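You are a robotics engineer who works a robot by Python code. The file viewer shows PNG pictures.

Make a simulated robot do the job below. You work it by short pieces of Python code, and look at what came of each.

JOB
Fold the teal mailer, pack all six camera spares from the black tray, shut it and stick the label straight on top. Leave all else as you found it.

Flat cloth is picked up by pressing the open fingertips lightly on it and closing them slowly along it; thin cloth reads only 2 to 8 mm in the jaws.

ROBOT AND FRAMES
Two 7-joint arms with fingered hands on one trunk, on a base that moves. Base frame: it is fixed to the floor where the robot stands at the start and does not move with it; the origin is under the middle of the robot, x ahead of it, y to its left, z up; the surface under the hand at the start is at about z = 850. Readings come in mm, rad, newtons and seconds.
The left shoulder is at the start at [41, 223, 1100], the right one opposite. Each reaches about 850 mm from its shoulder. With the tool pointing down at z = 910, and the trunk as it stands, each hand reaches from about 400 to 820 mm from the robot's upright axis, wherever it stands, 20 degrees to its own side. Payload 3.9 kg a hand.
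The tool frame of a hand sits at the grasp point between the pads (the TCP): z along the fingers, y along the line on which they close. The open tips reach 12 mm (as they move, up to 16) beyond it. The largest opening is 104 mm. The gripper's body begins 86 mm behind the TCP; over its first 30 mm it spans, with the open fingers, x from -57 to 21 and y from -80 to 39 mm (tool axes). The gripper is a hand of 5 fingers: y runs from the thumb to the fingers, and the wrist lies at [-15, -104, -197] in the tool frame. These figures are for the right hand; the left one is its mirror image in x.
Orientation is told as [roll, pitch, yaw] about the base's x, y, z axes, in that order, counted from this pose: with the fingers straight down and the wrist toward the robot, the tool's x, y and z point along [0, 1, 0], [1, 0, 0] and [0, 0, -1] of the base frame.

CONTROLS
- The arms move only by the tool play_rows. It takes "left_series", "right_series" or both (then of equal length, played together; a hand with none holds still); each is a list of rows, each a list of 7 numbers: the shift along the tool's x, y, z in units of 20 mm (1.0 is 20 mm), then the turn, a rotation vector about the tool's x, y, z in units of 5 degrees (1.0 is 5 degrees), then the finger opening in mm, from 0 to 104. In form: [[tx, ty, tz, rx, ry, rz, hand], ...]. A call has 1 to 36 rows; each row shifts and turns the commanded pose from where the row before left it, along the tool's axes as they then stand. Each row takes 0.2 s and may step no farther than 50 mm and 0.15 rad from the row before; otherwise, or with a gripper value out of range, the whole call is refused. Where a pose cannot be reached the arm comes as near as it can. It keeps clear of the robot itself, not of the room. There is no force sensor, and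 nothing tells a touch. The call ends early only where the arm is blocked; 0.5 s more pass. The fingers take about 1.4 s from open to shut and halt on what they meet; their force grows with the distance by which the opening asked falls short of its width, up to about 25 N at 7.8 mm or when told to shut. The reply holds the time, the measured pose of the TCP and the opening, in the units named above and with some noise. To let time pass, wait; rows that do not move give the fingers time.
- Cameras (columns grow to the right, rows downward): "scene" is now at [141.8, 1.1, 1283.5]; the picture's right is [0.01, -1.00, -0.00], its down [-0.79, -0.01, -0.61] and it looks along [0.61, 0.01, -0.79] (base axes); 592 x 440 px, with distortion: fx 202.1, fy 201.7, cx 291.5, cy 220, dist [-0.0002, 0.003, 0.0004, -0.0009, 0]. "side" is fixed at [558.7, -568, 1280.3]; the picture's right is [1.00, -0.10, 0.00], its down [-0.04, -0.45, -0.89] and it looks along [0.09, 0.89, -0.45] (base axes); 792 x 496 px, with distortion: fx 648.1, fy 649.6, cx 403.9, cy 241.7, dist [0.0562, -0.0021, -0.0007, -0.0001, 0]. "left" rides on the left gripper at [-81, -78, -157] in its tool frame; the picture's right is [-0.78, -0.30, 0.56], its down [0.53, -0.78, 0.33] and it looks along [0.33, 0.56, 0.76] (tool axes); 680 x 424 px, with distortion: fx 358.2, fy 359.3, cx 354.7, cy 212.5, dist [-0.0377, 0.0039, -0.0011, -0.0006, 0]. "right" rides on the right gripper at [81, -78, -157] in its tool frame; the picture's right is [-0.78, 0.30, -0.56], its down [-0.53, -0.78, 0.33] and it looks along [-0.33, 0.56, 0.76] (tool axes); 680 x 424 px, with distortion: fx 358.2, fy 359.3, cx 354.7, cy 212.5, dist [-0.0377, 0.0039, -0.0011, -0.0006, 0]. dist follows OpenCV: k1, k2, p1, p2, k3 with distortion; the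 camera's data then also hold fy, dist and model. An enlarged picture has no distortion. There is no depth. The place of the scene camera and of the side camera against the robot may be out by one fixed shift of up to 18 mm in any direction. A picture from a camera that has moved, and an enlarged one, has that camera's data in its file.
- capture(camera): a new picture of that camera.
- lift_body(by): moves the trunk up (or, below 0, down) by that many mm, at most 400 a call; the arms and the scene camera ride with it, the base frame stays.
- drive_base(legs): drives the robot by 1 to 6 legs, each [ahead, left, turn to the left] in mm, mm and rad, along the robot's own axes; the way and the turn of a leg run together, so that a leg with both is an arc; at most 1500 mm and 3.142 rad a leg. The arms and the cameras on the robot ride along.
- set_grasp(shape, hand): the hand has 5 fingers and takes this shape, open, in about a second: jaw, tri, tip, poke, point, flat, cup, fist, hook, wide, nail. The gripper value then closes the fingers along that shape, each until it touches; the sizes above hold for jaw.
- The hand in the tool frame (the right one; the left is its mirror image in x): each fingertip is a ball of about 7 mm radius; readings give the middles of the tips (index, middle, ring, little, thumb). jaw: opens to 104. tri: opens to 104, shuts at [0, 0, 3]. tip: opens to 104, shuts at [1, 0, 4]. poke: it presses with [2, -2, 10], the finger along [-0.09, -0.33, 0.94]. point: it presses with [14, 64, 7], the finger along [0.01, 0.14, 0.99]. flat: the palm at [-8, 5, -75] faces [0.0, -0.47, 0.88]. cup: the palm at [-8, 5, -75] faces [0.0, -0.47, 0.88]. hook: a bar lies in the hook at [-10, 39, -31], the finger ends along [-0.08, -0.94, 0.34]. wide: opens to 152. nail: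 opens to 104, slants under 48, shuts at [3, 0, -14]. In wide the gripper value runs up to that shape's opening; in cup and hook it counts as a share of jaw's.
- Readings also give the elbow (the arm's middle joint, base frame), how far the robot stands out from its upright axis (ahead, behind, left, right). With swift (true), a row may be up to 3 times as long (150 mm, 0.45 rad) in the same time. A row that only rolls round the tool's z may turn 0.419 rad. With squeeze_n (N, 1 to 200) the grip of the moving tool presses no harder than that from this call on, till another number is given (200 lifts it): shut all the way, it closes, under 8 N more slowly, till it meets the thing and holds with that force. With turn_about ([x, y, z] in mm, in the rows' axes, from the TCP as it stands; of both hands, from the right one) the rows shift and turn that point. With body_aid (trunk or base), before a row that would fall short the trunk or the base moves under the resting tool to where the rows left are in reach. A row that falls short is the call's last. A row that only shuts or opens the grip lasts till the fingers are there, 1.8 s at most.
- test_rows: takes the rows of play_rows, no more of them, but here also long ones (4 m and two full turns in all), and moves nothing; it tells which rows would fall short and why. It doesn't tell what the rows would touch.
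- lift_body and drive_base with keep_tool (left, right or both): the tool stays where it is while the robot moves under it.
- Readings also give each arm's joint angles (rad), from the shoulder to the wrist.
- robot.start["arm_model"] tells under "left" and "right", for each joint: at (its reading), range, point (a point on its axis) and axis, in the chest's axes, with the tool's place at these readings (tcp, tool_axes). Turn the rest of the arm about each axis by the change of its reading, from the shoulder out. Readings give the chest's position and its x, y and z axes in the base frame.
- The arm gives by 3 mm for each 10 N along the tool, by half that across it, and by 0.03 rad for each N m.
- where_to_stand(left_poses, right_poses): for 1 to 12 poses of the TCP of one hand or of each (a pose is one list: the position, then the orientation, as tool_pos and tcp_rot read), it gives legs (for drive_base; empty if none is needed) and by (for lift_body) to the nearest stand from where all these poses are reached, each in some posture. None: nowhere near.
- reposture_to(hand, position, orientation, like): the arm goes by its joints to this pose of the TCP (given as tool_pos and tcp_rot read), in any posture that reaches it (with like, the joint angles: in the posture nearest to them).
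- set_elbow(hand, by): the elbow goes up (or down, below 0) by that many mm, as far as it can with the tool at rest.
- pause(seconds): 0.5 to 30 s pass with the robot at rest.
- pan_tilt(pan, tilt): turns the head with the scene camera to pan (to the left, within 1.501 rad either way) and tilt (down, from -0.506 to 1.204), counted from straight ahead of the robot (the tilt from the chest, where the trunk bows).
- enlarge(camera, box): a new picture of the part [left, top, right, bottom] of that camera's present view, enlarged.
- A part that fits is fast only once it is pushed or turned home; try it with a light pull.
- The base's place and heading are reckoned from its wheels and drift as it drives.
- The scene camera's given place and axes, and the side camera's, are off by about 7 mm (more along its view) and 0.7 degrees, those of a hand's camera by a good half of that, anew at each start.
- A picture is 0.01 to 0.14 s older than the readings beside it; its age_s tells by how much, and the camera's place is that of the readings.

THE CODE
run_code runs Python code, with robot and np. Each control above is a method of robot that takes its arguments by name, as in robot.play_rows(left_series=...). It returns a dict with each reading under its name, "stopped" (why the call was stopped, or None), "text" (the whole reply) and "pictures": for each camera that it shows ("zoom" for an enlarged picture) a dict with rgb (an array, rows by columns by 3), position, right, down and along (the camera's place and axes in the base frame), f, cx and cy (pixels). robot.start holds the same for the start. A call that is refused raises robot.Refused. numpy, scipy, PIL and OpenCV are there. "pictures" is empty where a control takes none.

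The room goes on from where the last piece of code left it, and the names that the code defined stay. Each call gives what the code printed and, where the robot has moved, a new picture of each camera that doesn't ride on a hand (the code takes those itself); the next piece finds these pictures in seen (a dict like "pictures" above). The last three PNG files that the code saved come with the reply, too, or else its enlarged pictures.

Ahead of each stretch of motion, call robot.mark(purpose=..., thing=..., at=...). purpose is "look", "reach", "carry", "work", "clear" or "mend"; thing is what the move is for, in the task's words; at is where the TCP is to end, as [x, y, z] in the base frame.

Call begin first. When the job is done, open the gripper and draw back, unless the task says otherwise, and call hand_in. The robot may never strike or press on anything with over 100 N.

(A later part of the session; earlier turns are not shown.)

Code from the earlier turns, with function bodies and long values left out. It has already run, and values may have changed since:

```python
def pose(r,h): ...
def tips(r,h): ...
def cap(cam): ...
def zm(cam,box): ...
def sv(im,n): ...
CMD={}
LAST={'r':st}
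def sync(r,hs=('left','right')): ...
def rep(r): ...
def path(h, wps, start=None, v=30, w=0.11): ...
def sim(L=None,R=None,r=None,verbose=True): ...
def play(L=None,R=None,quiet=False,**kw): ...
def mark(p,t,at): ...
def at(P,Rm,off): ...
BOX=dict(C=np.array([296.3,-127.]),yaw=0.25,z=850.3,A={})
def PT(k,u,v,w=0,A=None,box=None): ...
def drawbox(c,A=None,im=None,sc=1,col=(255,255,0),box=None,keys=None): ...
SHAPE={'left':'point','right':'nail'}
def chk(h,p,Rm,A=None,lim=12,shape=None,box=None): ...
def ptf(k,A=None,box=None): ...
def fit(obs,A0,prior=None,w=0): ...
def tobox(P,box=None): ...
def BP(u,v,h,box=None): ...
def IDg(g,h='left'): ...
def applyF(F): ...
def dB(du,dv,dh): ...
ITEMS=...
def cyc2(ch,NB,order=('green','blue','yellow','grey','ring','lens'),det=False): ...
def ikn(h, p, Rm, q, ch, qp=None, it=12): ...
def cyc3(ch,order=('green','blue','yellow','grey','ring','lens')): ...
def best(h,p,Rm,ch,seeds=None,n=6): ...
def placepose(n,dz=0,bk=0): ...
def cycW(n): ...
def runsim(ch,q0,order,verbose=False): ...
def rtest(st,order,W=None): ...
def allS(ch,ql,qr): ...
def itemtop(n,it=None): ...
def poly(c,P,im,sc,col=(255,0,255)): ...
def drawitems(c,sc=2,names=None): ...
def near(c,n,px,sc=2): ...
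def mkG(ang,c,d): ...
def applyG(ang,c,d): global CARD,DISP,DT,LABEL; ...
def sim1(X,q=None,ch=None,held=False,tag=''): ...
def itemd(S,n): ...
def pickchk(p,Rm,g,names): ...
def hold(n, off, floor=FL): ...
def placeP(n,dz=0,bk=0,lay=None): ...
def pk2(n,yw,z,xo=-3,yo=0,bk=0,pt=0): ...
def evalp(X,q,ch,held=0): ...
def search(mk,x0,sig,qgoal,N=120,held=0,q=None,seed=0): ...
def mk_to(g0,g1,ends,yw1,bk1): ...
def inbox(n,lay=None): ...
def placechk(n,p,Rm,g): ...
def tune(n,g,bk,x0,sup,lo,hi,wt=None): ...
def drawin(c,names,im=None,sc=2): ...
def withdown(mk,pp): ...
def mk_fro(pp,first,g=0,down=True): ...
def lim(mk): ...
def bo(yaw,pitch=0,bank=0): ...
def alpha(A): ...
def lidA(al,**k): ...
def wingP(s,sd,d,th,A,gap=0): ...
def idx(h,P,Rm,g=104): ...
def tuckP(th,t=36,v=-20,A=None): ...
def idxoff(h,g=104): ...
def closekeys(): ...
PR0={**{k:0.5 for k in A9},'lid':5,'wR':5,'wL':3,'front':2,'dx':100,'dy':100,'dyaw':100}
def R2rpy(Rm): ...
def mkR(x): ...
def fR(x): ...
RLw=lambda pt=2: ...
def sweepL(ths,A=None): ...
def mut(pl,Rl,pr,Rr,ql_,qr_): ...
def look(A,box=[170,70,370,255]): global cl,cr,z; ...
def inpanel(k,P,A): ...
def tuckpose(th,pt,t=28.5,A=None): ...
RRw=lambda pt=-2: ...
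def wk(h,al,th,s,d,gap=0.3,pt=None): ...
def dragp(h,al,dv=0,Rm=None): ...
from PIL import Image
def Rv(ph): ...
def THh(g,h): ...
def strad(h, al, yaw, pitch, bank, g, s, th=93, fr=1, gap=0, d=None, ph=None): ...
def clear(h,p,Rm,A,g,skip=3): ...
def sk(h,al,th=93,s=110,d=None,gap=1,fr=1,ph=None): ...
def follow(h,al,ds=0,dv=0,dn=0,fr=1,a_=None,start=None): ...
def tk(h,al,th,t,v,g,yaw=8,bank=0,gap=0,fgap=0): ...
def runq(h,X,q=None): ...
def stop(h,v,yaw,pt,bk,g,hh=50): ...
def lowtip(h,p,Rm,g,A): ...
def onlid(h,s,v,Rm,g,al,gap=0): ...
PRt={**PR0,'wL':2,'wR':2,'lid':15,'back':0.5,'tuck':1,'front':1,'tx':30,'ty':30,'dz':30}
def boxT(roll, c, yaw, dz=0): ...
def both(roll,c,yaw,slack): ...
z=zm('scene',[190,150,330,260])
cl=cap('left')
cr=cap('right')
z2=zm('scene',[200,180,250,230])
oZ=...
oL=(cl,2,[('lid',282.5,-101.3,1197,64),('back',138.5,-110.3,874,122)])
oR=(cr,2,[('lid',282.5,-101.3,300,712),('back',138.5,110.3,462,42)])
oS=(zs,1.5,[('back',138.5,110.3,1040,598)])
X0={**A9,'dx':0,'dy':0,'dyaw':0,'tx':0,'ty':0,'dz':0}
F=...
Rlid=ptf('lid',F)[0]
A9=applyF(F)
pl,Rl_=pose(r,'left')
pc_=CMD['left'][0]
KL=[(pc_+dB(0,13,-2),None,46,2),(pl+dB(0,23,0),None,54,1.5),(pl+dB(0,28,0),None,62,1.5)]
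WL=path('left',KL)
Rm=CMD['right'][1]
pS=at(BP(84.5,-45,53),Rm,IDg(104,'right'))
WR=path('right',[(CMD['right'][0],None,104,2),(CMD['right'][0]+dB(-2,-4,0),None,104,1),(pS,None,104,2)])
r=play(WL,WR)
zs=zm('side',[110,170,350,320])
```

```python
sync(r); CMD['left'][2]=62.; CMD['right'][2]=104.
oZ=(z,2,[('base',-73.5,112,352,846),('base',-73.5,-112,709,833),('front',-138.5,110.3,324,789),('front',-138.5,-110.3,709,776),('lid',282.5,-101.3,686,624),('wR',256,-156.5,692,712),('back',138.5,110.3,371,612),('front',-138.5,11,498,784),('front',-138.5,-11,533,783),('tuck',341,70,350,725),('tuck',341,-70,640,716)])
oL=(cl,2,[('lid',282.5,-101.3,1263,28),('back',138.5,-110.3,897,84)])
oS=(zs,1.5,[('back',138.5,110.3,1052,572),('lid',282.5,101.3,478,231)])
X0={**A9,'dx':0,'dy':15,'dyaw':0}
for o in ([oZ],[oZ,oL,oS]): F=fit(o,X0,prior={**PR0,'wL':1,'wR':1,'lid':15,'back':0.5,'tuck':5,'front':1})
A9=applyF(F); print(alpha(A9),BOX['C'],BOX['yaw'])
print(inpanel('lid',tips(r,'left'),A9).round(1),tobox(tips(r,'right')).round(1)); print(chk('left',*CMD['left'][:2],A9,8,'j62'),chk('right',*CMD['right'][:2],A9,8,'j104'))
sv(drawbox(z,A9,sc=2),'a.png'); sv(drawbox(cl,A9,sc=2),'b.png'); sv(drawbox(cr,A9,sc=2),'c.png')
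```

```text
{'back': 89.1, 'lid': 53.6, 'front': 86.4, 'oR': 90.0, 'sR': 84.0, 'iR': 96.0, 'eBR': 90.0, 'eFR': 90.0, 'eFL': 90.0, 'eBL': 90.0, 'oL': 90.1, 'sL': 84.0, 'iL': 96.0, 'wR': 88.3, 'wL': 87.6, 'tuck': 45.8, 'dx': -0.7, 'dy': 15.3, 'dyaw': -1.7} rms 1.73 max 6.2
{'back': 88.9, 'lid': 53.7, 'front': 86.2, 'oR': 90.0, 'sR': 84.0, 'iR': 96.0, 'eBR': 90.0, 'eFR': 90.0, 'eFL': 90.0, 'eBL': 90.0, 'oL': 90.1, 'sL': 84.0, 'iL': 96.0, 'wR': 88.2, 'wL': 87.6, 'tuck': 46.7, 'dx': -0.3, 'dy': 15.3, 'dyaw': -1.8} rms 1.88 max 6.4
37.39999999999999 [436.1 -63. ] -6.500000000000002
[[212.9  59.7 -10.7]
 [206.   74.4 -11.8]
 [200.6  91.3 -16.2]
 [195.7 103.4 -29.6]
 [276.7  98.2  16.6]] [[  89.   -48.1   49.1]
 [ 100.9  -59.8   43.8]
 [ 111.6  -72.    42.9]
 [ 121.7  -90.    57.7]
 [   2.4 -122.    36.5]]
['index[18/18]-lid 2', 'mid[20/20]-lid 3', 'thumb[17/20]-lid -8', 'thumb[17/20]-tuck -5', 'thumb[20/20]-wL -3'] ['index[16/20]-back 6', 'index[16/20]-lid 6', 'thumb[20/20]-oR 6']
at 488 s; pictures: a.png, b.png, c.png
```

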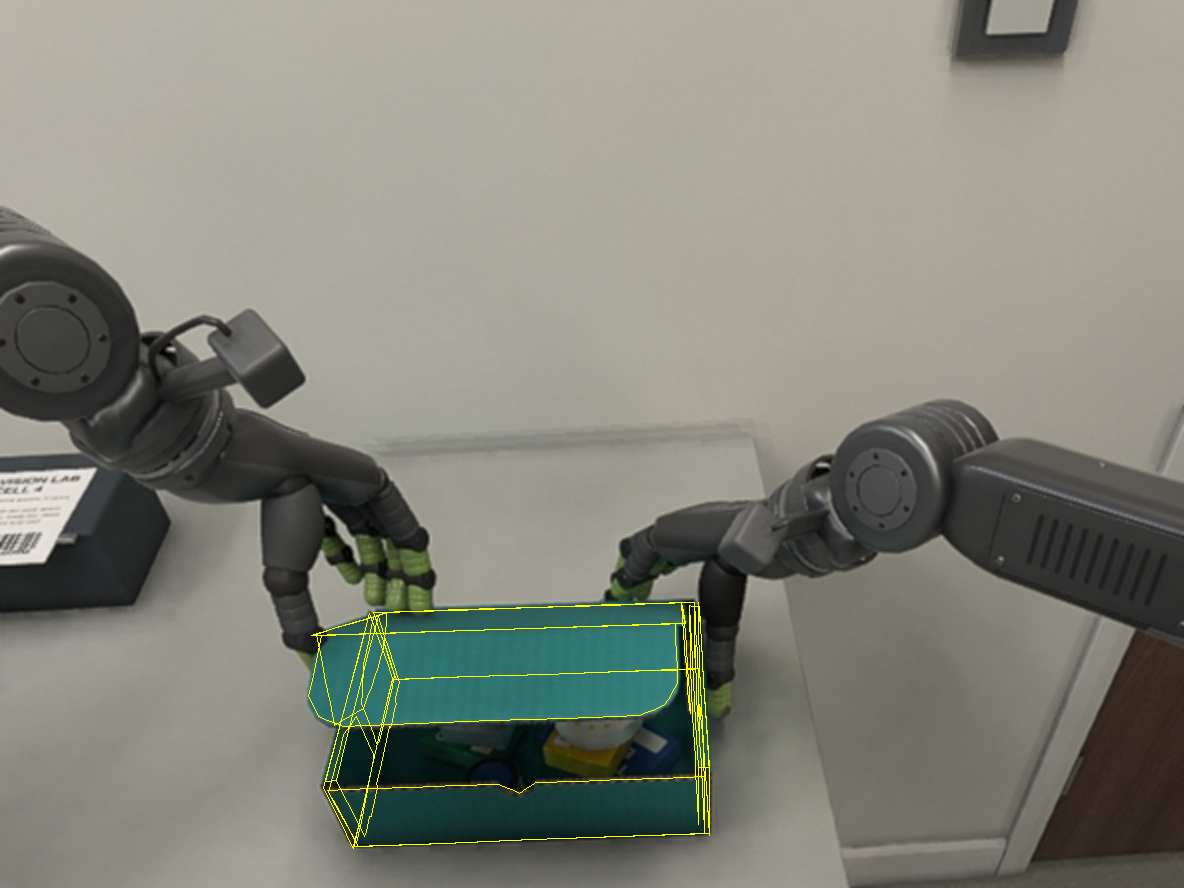

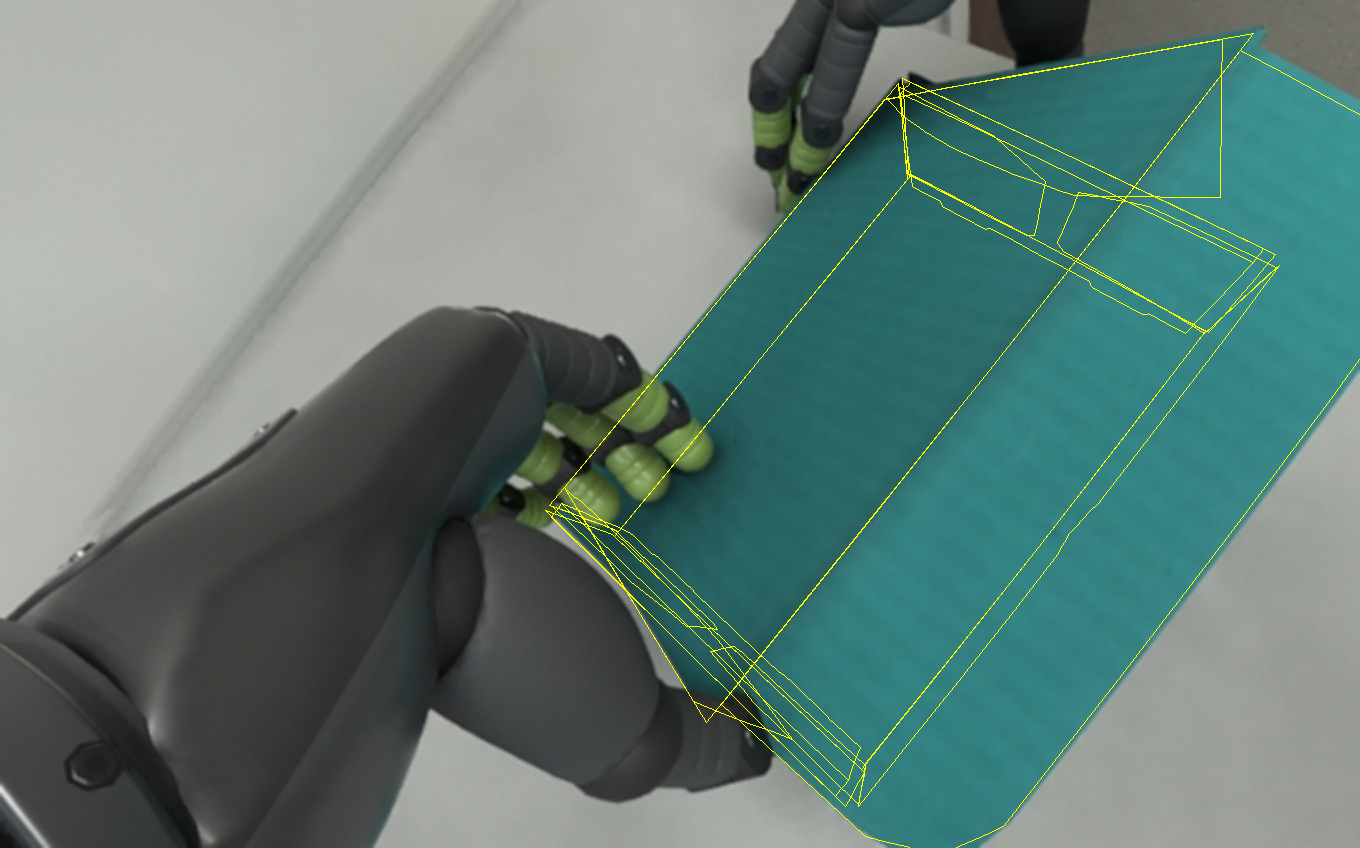

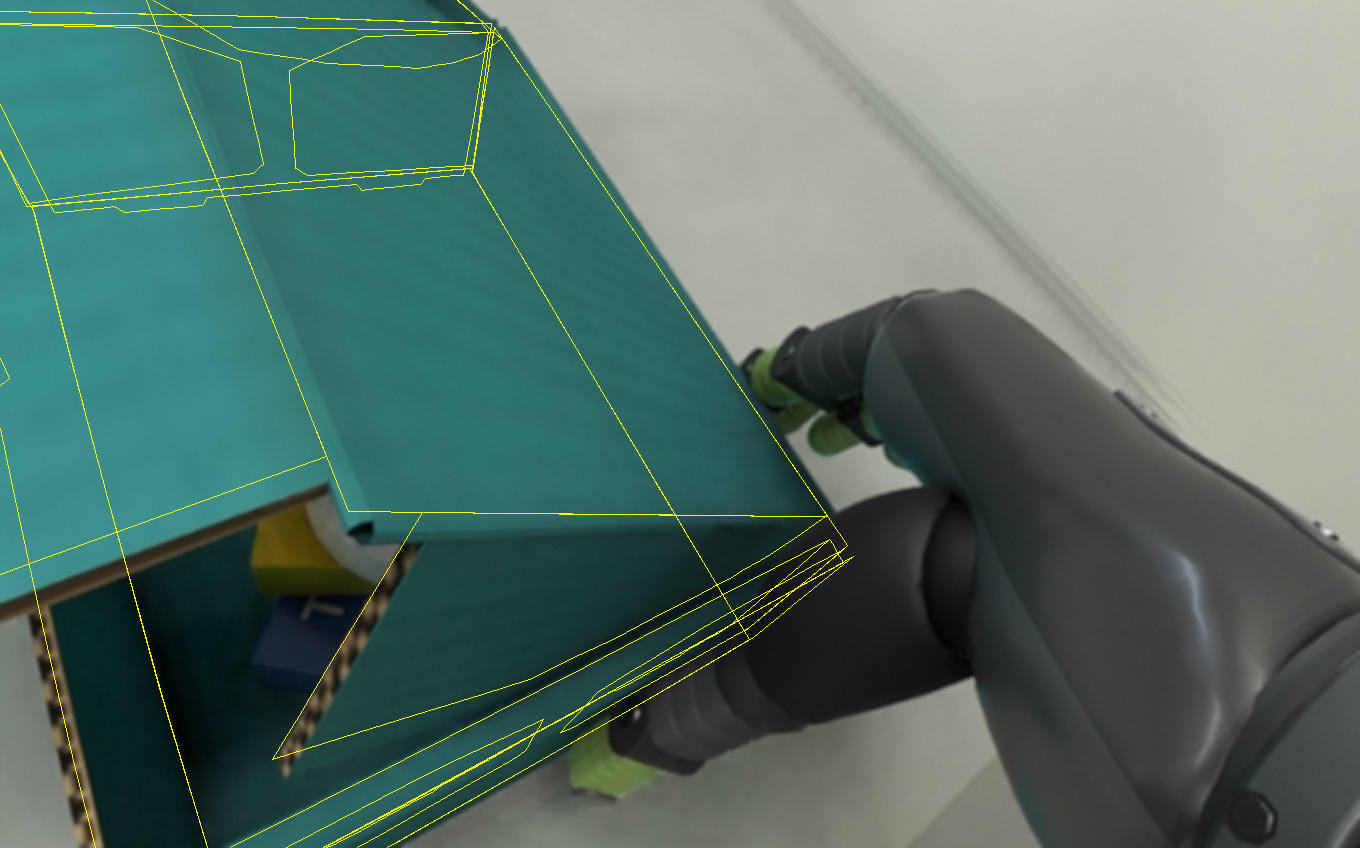

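```python
print(r['right_fingertips'])
a1=alpha(A9); nL=ptf('lid',A9)[0][:,2]; p0=CMD['left'][0]
WL=path('left',[(p0+dB(0,7,0),None,78,2),(p0+dB(0,17,0),None,90,2),(p0+dB(0,19,0),None,90,1)])
print([inpanel('lid',[w[0]+w[1]@IDg(w[2],'left'),w[0]+w[1]@THh(w[2],'left')],A9).round().tolist() for w in WL],chk('left',*WL[-1][:2],A9,12,'j90'))
mark('mend',"free the left thumb from the lid's corner",WL[-1][0]); r=play(WL,None); SHAPE['left']='j90'
print(r['left_fingertips'],r['right_fingertips'],inpanel('lid',tips(r,'left'),A9).round(1),tobox(tips(r,'right')).round(1))
look(A9); zs=zm('side',[110,170,350,320]); Image.fromarray(zs['rgb']).resize((1188,744),Image.LANCZOS).save('c.png')
```

```text
[[6.2, 58.2, 3.1], [-11.3, 59.0, 3.8], [-27.2, 59.0, 0.3], [-42.5, 56.6, -19.8], [6.9, -56.3, 2.5]]
[[[212.0, 61.0, -12.0], [278.0, 103.0, 18.0]], [[208.0, 64.0, -14.0], [281.0, 109.0, 19.0]], [[205.0, 67.0, -15.0], [285.0, 116.0, 21.0]], [[203.0, 71.0, -16.0], [286.0, 122.0, 21.0]], [[203.0, 73.0, -16.0], [286.0, 124.0, 21.0]]] ['index[18/18]-lid 8', 'mid[21/21]-lid 8']
t 490.5 stopped None
  left [439.3  37.8 979.5] err [ 0.4 -0.7 -0.6] [-0.1  0.   0. ] g 90.2 q [1.81, 0.92, -1.8, 1.65, 1.73, -1.0, 0.39] clr (87, 327, 174)
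  right [ 475.7 -158.9  894.7] err [0.7 0.2 0.3] [ 0.1  0.  -0.2] g 102.1 q [1.39, 0.39, -1.54, 1.25, 1.63, -0.67, 0.06] clr (469, 288, 92)
[[-5.9, 52.2, 4.4], [10.1, 51.7, 3.9], [28.6, 51.9, 1.9], [43.7, 51.6, -15.6], [0.3, -52.9, 3.4]] [[6.2, 58.2, 3.1], [-11.3, 59.0, 3.8], [-27.2, 59.0, 0.3], [-42.5, 56.6, -19.8], [0.0, -59.6, 1.9]] [[201.3  72.1 -15.2]
 [194.8  86.7 -16.5]
 [187.1 103.4 -19.6]
 [187.  119.  -36.6]
 [285.2 123.3  22.6]] [[  89.8  -48.    49.5]
 [ 101.7  -59.7   44.1]
 [ 112.4  -72.    43.2]
 [ 122.3  -90.    57.9]
 [   5.  -128.7   35.1]]
at 491 s; pictures: scene, side, a.png, b.png, c.png
```

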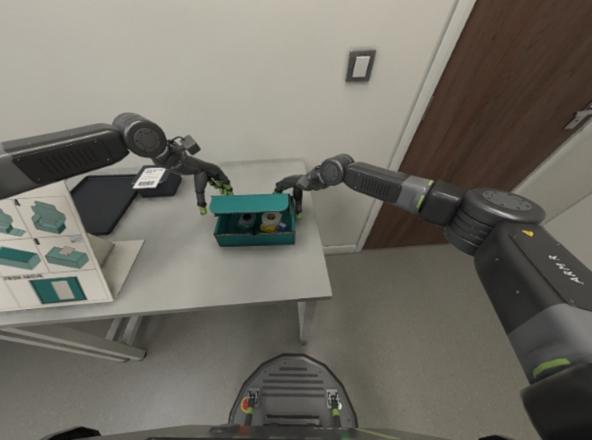

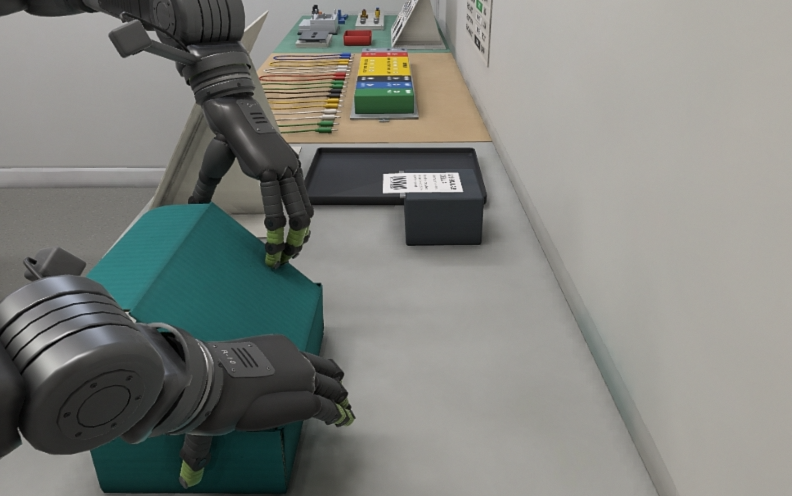

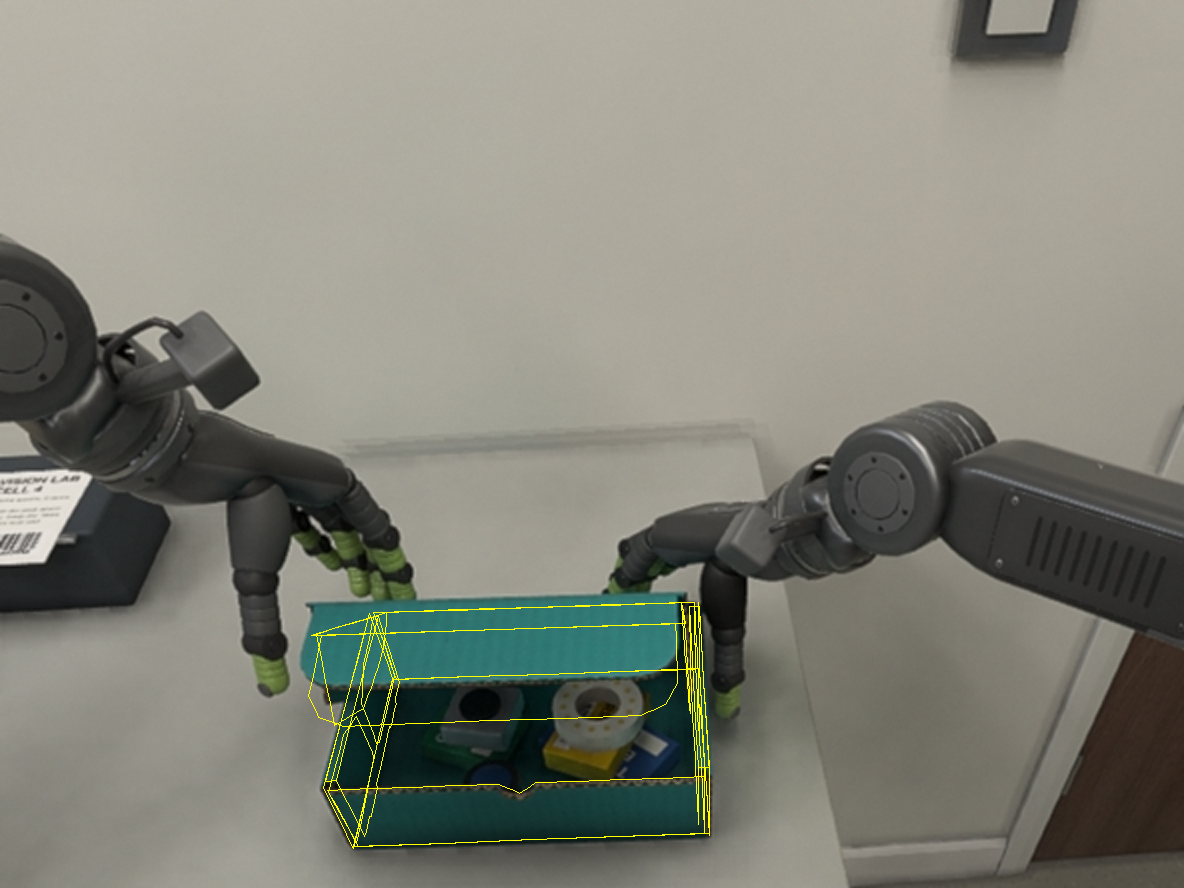

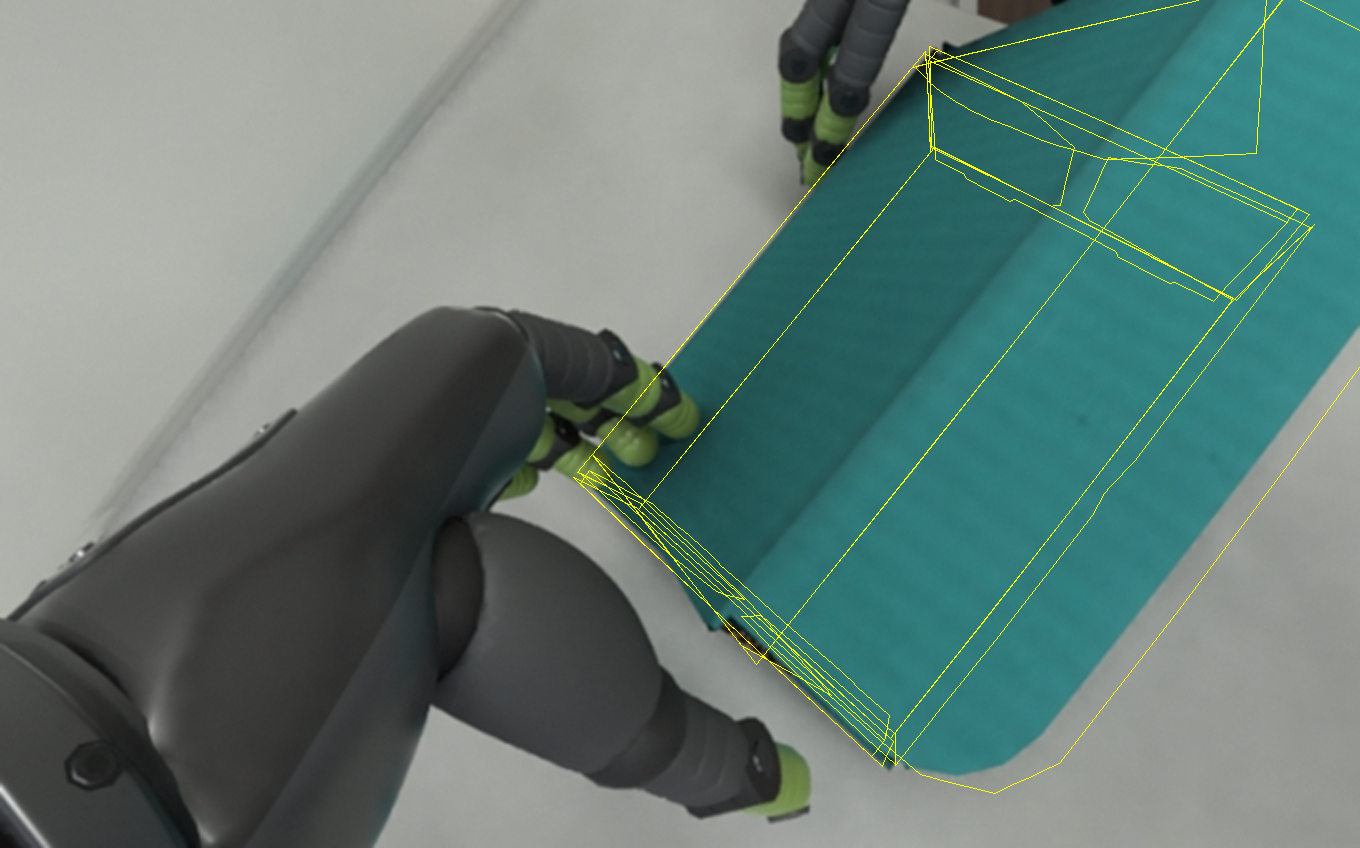

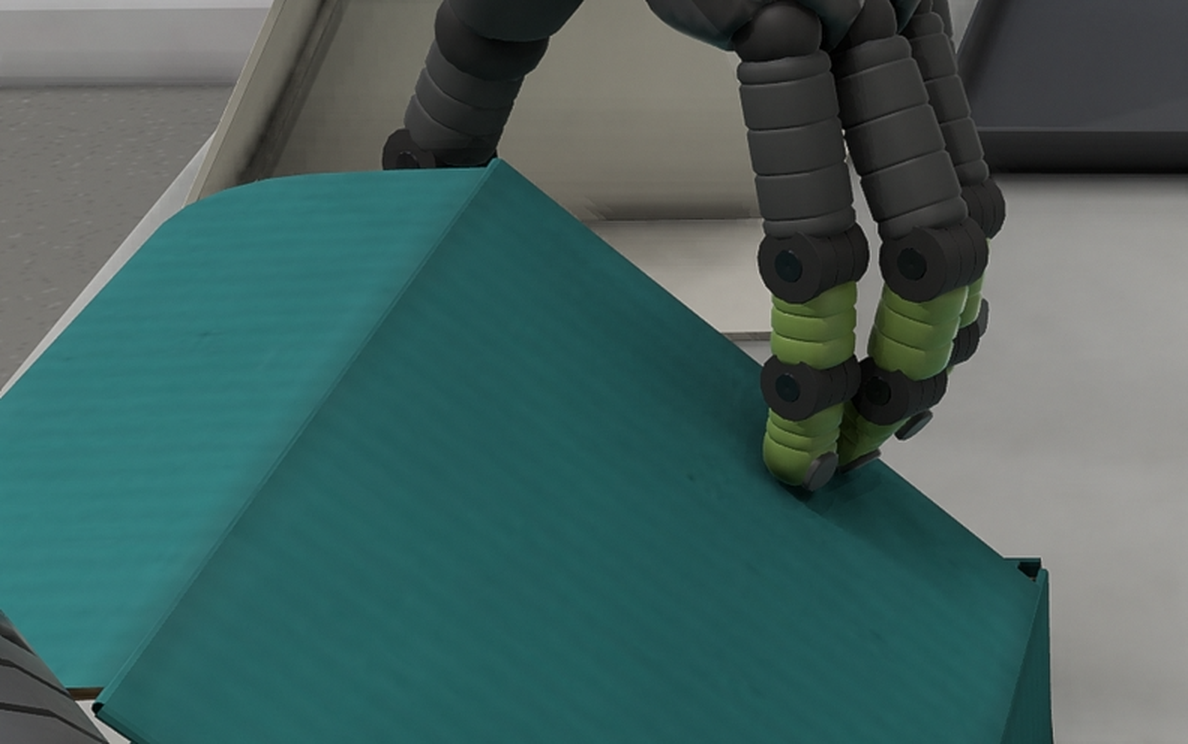

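```python
oZ=(z,2,[('base',-73.5,112,354,848),('base',-73.5,-112,710,835),('front',-138.5,110.3,325,790),('front',-138.5,-110.3,710,778),('lid',282.5,-101.3,685,595),('lid',282.5,101.3,307,605),('wL',256,156.5,325,703),('tuck',341,70,345,687),('tuck',341,-70,636,677)])
oL=(cl,2,[('lid',282.5,101.3,709,629),('back',138.5,-110.3,925,57)])
oS=(zs,1.5,[('back',138.5,110.3,1044,573),('lid',282.5,101.3,494,160),('lid',282.5,-101.3,97,711)])
F=fit([oZ,oL,oS],{**A9,'dx':0,'dy':0,'dyaw':0},prior={**PR0,'wL':1,'wR':1,'lid':15,'back':0.5,'tuck':5,'front':1}); A9=applyF(F); a1=alpha(A9); print(a1)
print(inpanel('lid',tips(r,'left'),A9).round(1),tobox(tips(r,'right'))[[0,4]].round(1))
p0,R0_,_=CMD['left']; q0=inpanel('lid',p0+R0_@IDg(90,'left'),A9)[0]
def arcp(al,ds=0,dv=0):
    A=lidA(al); p=at(PT('lid',q0[0]+ds,q0[1]+dv,-8.35,A),R0_,IDg(90,'left')); n=ptf('lid',A)[0][:,2]
    return p-n*(lowtip('left',p,R0_,90,A)+8.35),R0_,90
KL=[(*arcp(al,ds),n) for al,ds,n in ((33,-2,1.5),(18,-3,1.5),(4,-3,2),(4,-3,1),(20,-3,2),(37,-3,1.5),(49,-3,2))]
for al in (33,18,4,49): k=arcp(al,-3); print(al,k[0].round(),chk('left',k[0],k[1],lidA(al),8,'j90'),chk('right',*CMD['right'][:2],lidA(al),8,'j104'))
WL=path('left',KL); sim(WL,None)
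```

```text
{'back': 88.8, 'lid': 46.8, 'front': 86.4, 'oR': 90.0, 'sR': 84.0, 'iR': 96.0, 'eBR': 90.0, 'eFR': 90.0, 'eFL': 90.0, 'eBL': 90.0, 'oL': 90.1, 'sL': 84.0, 'iL': 96.0, 'wR': 88.2, 'wL': 87.1, 'tuck': 48.2, 'dx': -1.4, 'dy': 0.5, 'dyaw': 0.1} rms 1.54 max 5.4
44.400000000000006
[[201.6  71.7  -8.4]
 [195.3  86.3 -10.5]
 [188.1 103.  -14.5]
 [190.  118.5 -31.5]
 [280.2 123.1  39.2]] [[  91.2  -48.5   49.5]
 [   6.3 -129.1   35.1]]
33 [432.  39. 969.] ['index[18/18]-lid 0', 'mid[21/21]-lid 0', 'mid[21/21]-wL 7', 'ring[18/18]-lid 5', 'ring[18/18]-wL 5'] ['index[16/20]-back 7', 'index[16/20]-lid 7', 'thumb[20/20]-oR 7']
18 [423.  40. 957.] ['index[18/18]-lid 2', 'mid[21/21]-lid 0', 'mid[21/21]-wL 7', 'ring[18/18]-lid 3', 'ring[18/18]-wL 3'] ['index[16/20]-back 7', 'index[16/20]-lid 7', 'thumb[20/20]-oR 7']
4 [418.  41. 945.] ['index[18/18]-lid 4', 'mid[21/21]-lid 0', 'mid[21/21]-wL 7', 'ring[18/18]-lid 1', 'ring[18/18]-sL 4', 'ring[18/18]-iL 4', 'ring[18/18]-wL 1'] ['index[16/20]-back 7', 'index[16/20]-lid 7', 'thumb[20/20]-oR 7']
49 [444.  38. 980.] ['index[18/18]-lid 0', 'mid[21/21]-lid 2'] ['index[16/20]-back 7', 'index[16/20]-lid 7', 'thumb[20/20]-oR 7']
sim rows 12 card,wall,table,jointmargin,err {'left': [79.0, 321.0, 139.0, 0.72, 0.1], 'right': [469.0, 288.0, 92.0, 0.79, 0.0]} mutual 178
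at 491 s; pictures: none, as the robot has not moved
```

```python
zi=zm('scene',[222,205,292,245]); im=Image.fromarray(zi['rgb']); im=im.point(lambda x:min(255,int(255*(x/255)**0.6))); im.resize((im.width*2,im.height*2),Image.LANCZOS).save('a.png')
print({k:v for k,v in ITEMS.items()} if len(str(ITEMS))<2500 else list(ITEMS))
```

```text
{'lens': {'c': [508.68723367386286, 445.8073953841715], 'top': 876.9208649317616, 'w': 36, 'l': 36, 'yaw': None}, 'grey': {'c': [605.3664014292705, 454.7413085610284], 'top': 873, 'w': 44, 'l': 44, 'yaw': 34.5}, 'ring': {'c': [735.6158173144561, 439.88534472262506], 'top': 868.3, 'w': 57.4, 'l': 57.4, 'yaw': None}, 'yellow': {'c': [712.6749672551441, 531.4362999254855], 'top': 873.3, 'w': 45, 'l': 69, 'yaw': 50.0}, 'green': {'c': [619.5565153263865, 570.0784260366567], 'top': 870.7, 'w': 54, 'l': 54, 'yaw': 37.699999999999996}, 'blue': {'c': [531.6801843903972, 523.5523277487883], 'top': 874.5, 'w': 78.63531887091506, 'l': 52, 'yaw': 73.2368183234647}}
at 491 s; pictures: a.png
```

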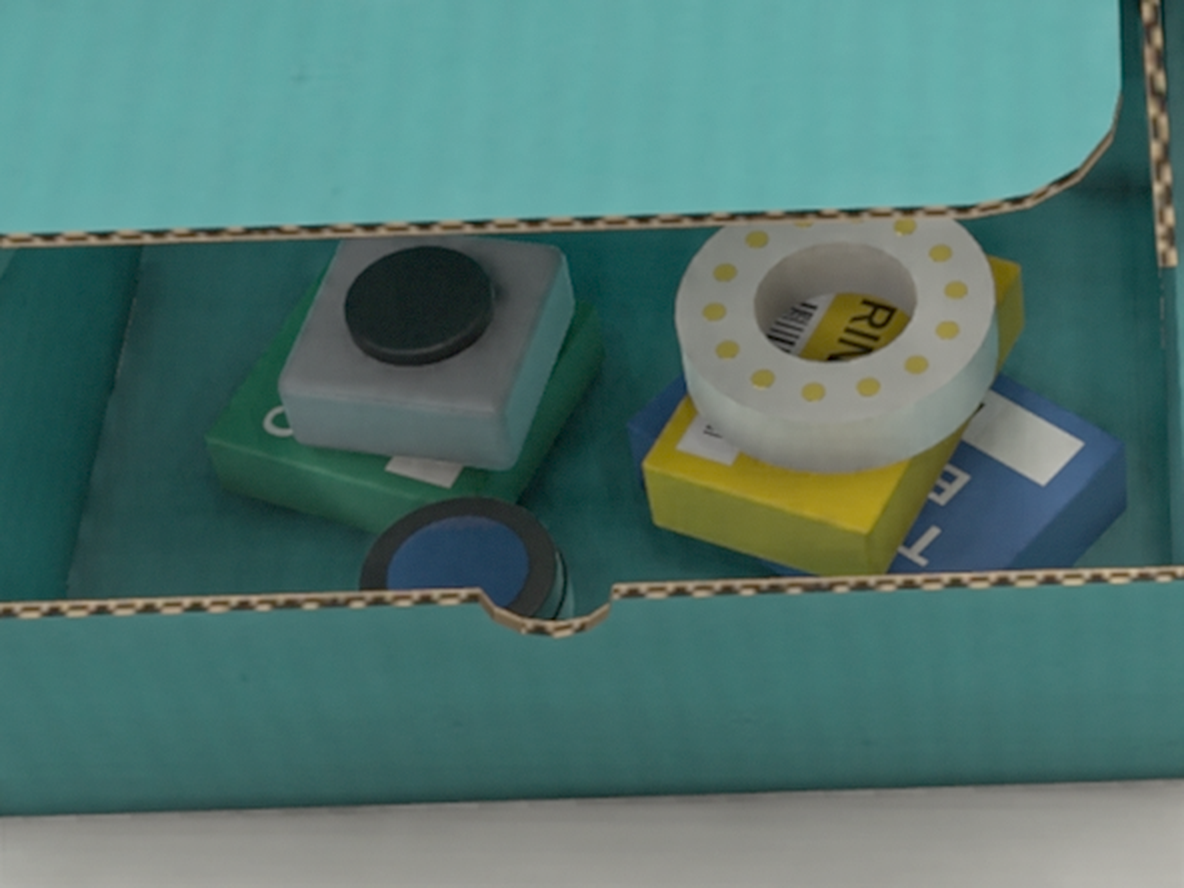

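```python
mark('work','set the crease of the lid',WL[-1][0]); r=play(WL,None)
print(inpanel('lid',tips(r,'left'),A9).round(1))
look(A9); zs=zm('side',[110,170,350,320]); Image.fromarray(zs['rgb']).resize((1188,744),Image.LANCZOS).save('c.png')
```

```text
t 493.3 stopped None
  left [445.3  36.9 977.8] err [ 0.9 -1.  -2.5] [-0.1  0.1 -0.1] g 91.1 q [1.81, 0.9, -1.8, 1.62, 1.74, -1.0, 0.37] clr (88, 321, 177)
  right [ 475.6 -158.9  894.8] err [0.6 0.2 0.4] [ 0.1  0.  -0.2] g 102.1 q [1.4, 0.39, -1.54, 1.25, 1.62, -0.67, 0.07] clr (470, 287, 94)
[[196.1  71.4 -11.3]
 [189.8  85.9 -13.4]
 [182.5 102.6 -17.5]
 [184.4 118.1 -34.5]
 [274.7 123.   36. ]]
at 493 s; pictures: scene, side, a.png, b.png, c.png
```

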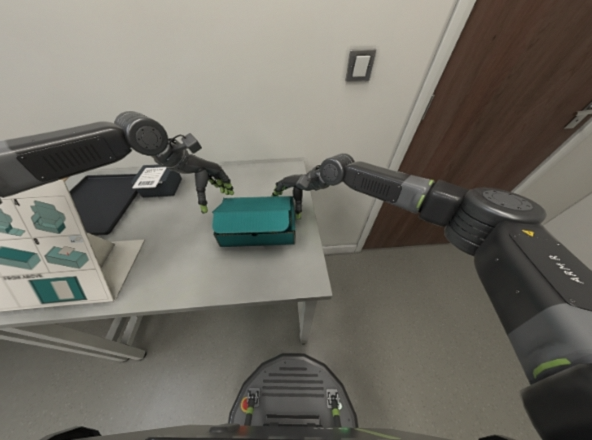

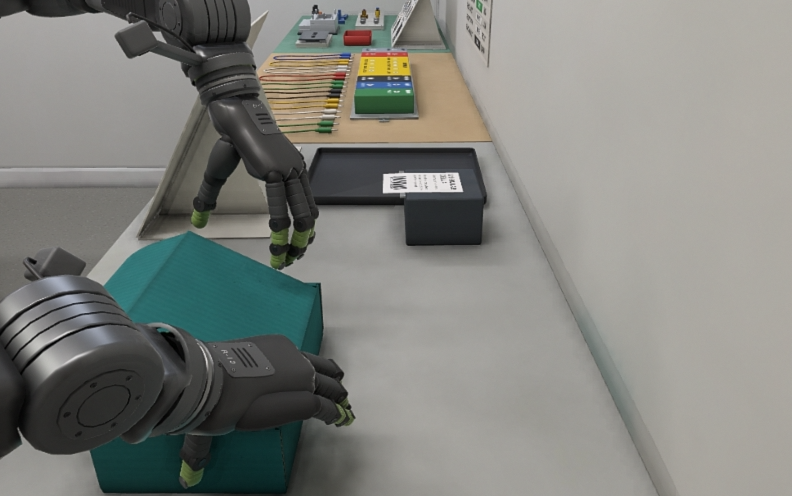

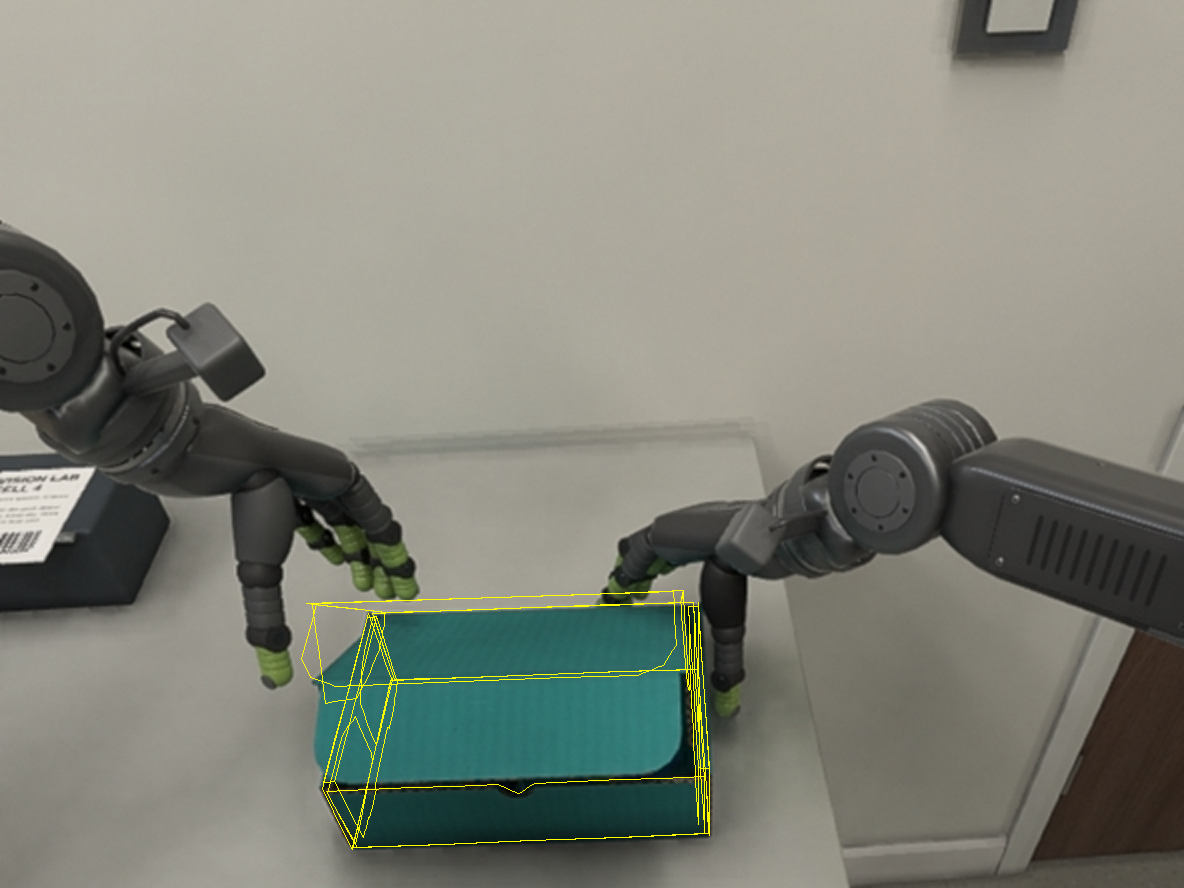

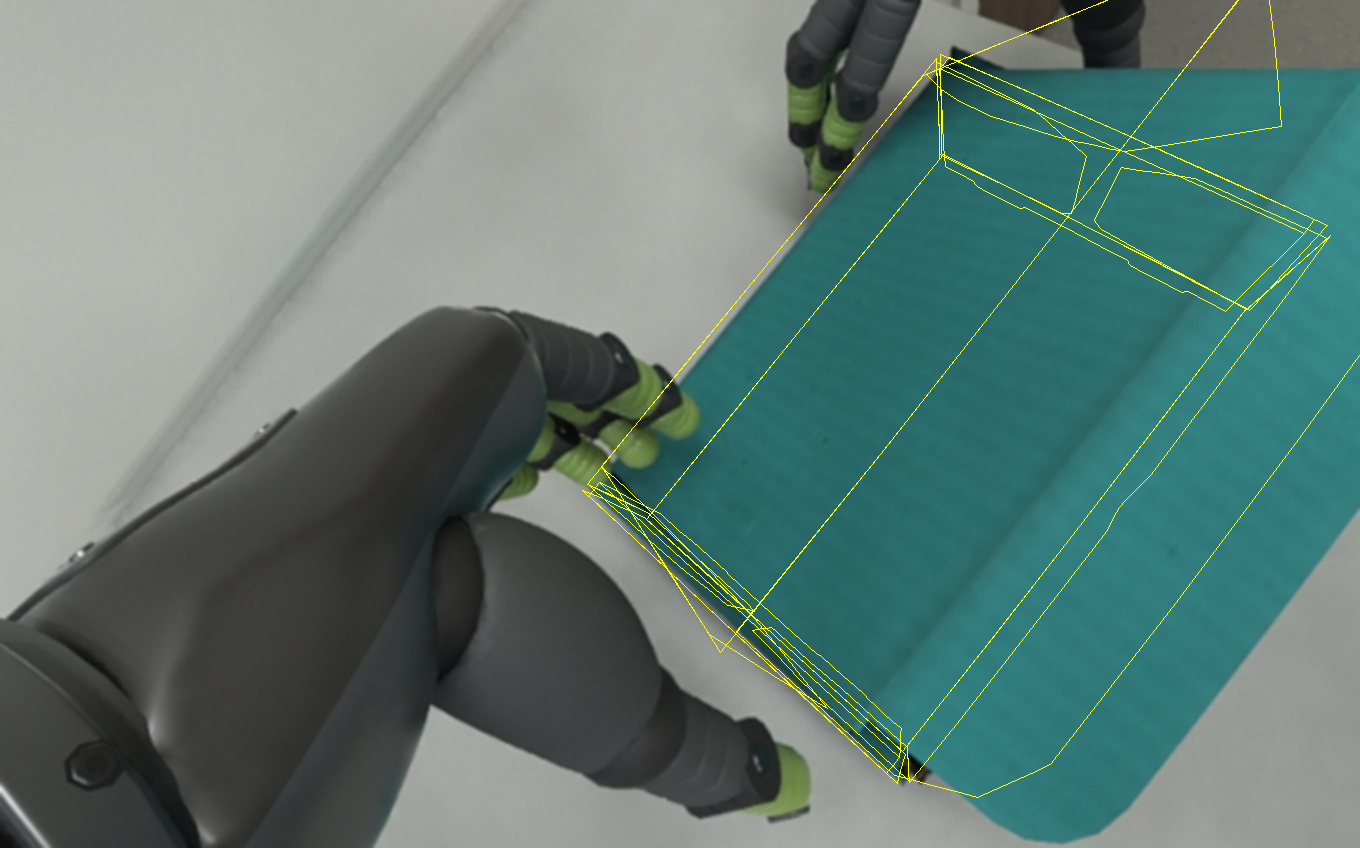

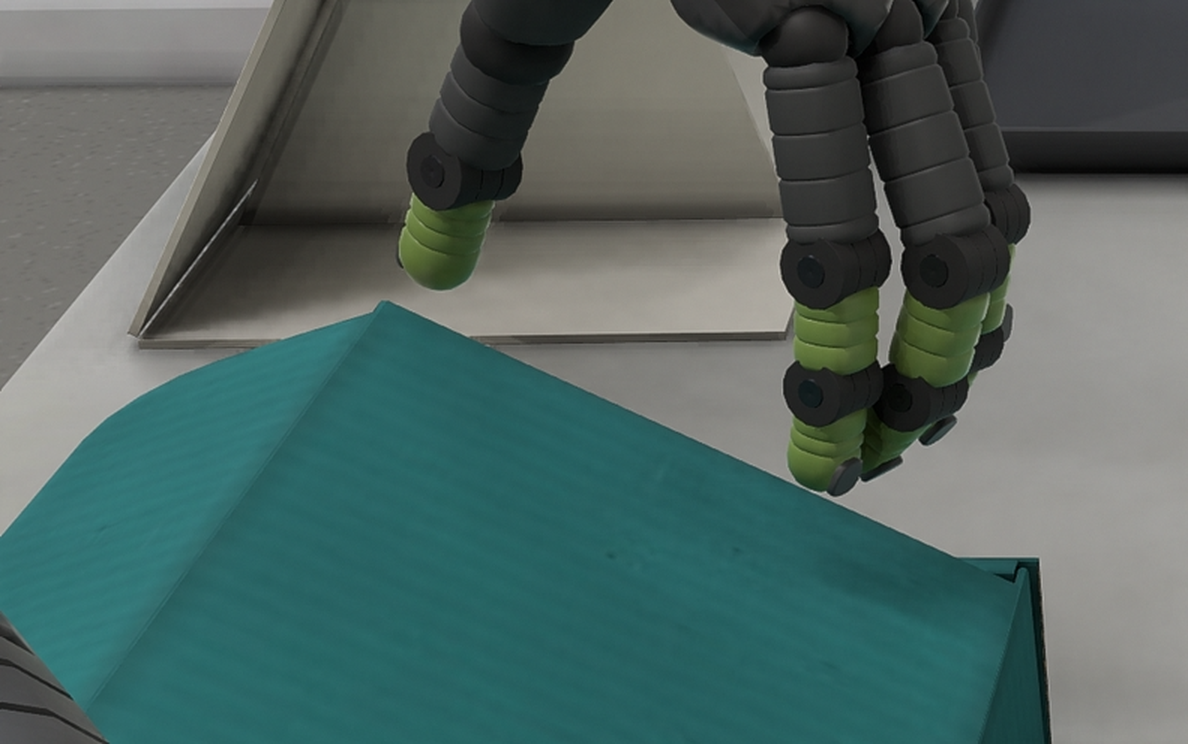

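```python
oZ=(z,2,[('base',-73.5,112,354,848),('base',-73.5,-112,710,835),('front',-138.5,110.3,325,790),('front',-138.5,-110.3,710,778),('lid',282.5,-101.3,689,670),('lid',282.5,101.3,313,681),('tuck',341,70,350,783),('tuck',341,-70,640,774)])
oL=(cl,2,[('lid',282.5,101.3,857,735),('back',138.5,-110.3,944,68),('tuck',341,76,1130,808)])
oS=(zs,1.5,[('back',138.5,110.3,1022,570),('lid',282.5,101.3,383,302)])
F=fit([oZ,oL,oS],{**A9,'dx':0,'dy':0,'dyaw':0},prior={**PR0,'wL':1,'wR':1,'lid':30,'back':3,'tuck':5,'front':1,'dx':2,'dy':2,'dyaw':1}); print(alpha(F))
cr=cap('right'); sv(drawbox(cr,F,sc=2),'c.png'); sv(drawbox(cl,F,sc=2),'b.png')
zs2=zm('side',[60,330,340,496]); sv(drawbox(zs2,F,sc=1.5),'a.png')
```

```text
{'back': 92.0, 'lid': 59.5, 'front': 86.5, 'oR': 90.0, 'sR': 84.0, 'iR': 96.0, 'eBR': 90.0, 'eFR': 90.0, 'eFL': 90.0, 'eBL': 90.0, 'oL': 90.1, 'sL': 84.0, 'iL': 96.0, 'wR': 88.2, 'wL': 87.1, 'tuck': 46.8, 'dx': -1.1, 'dy': -0.4, 'dyaw': 0.1} rms 2.03 max 6.5
28.5
at 493 s; pictures: c.png, b.png, a.png
```

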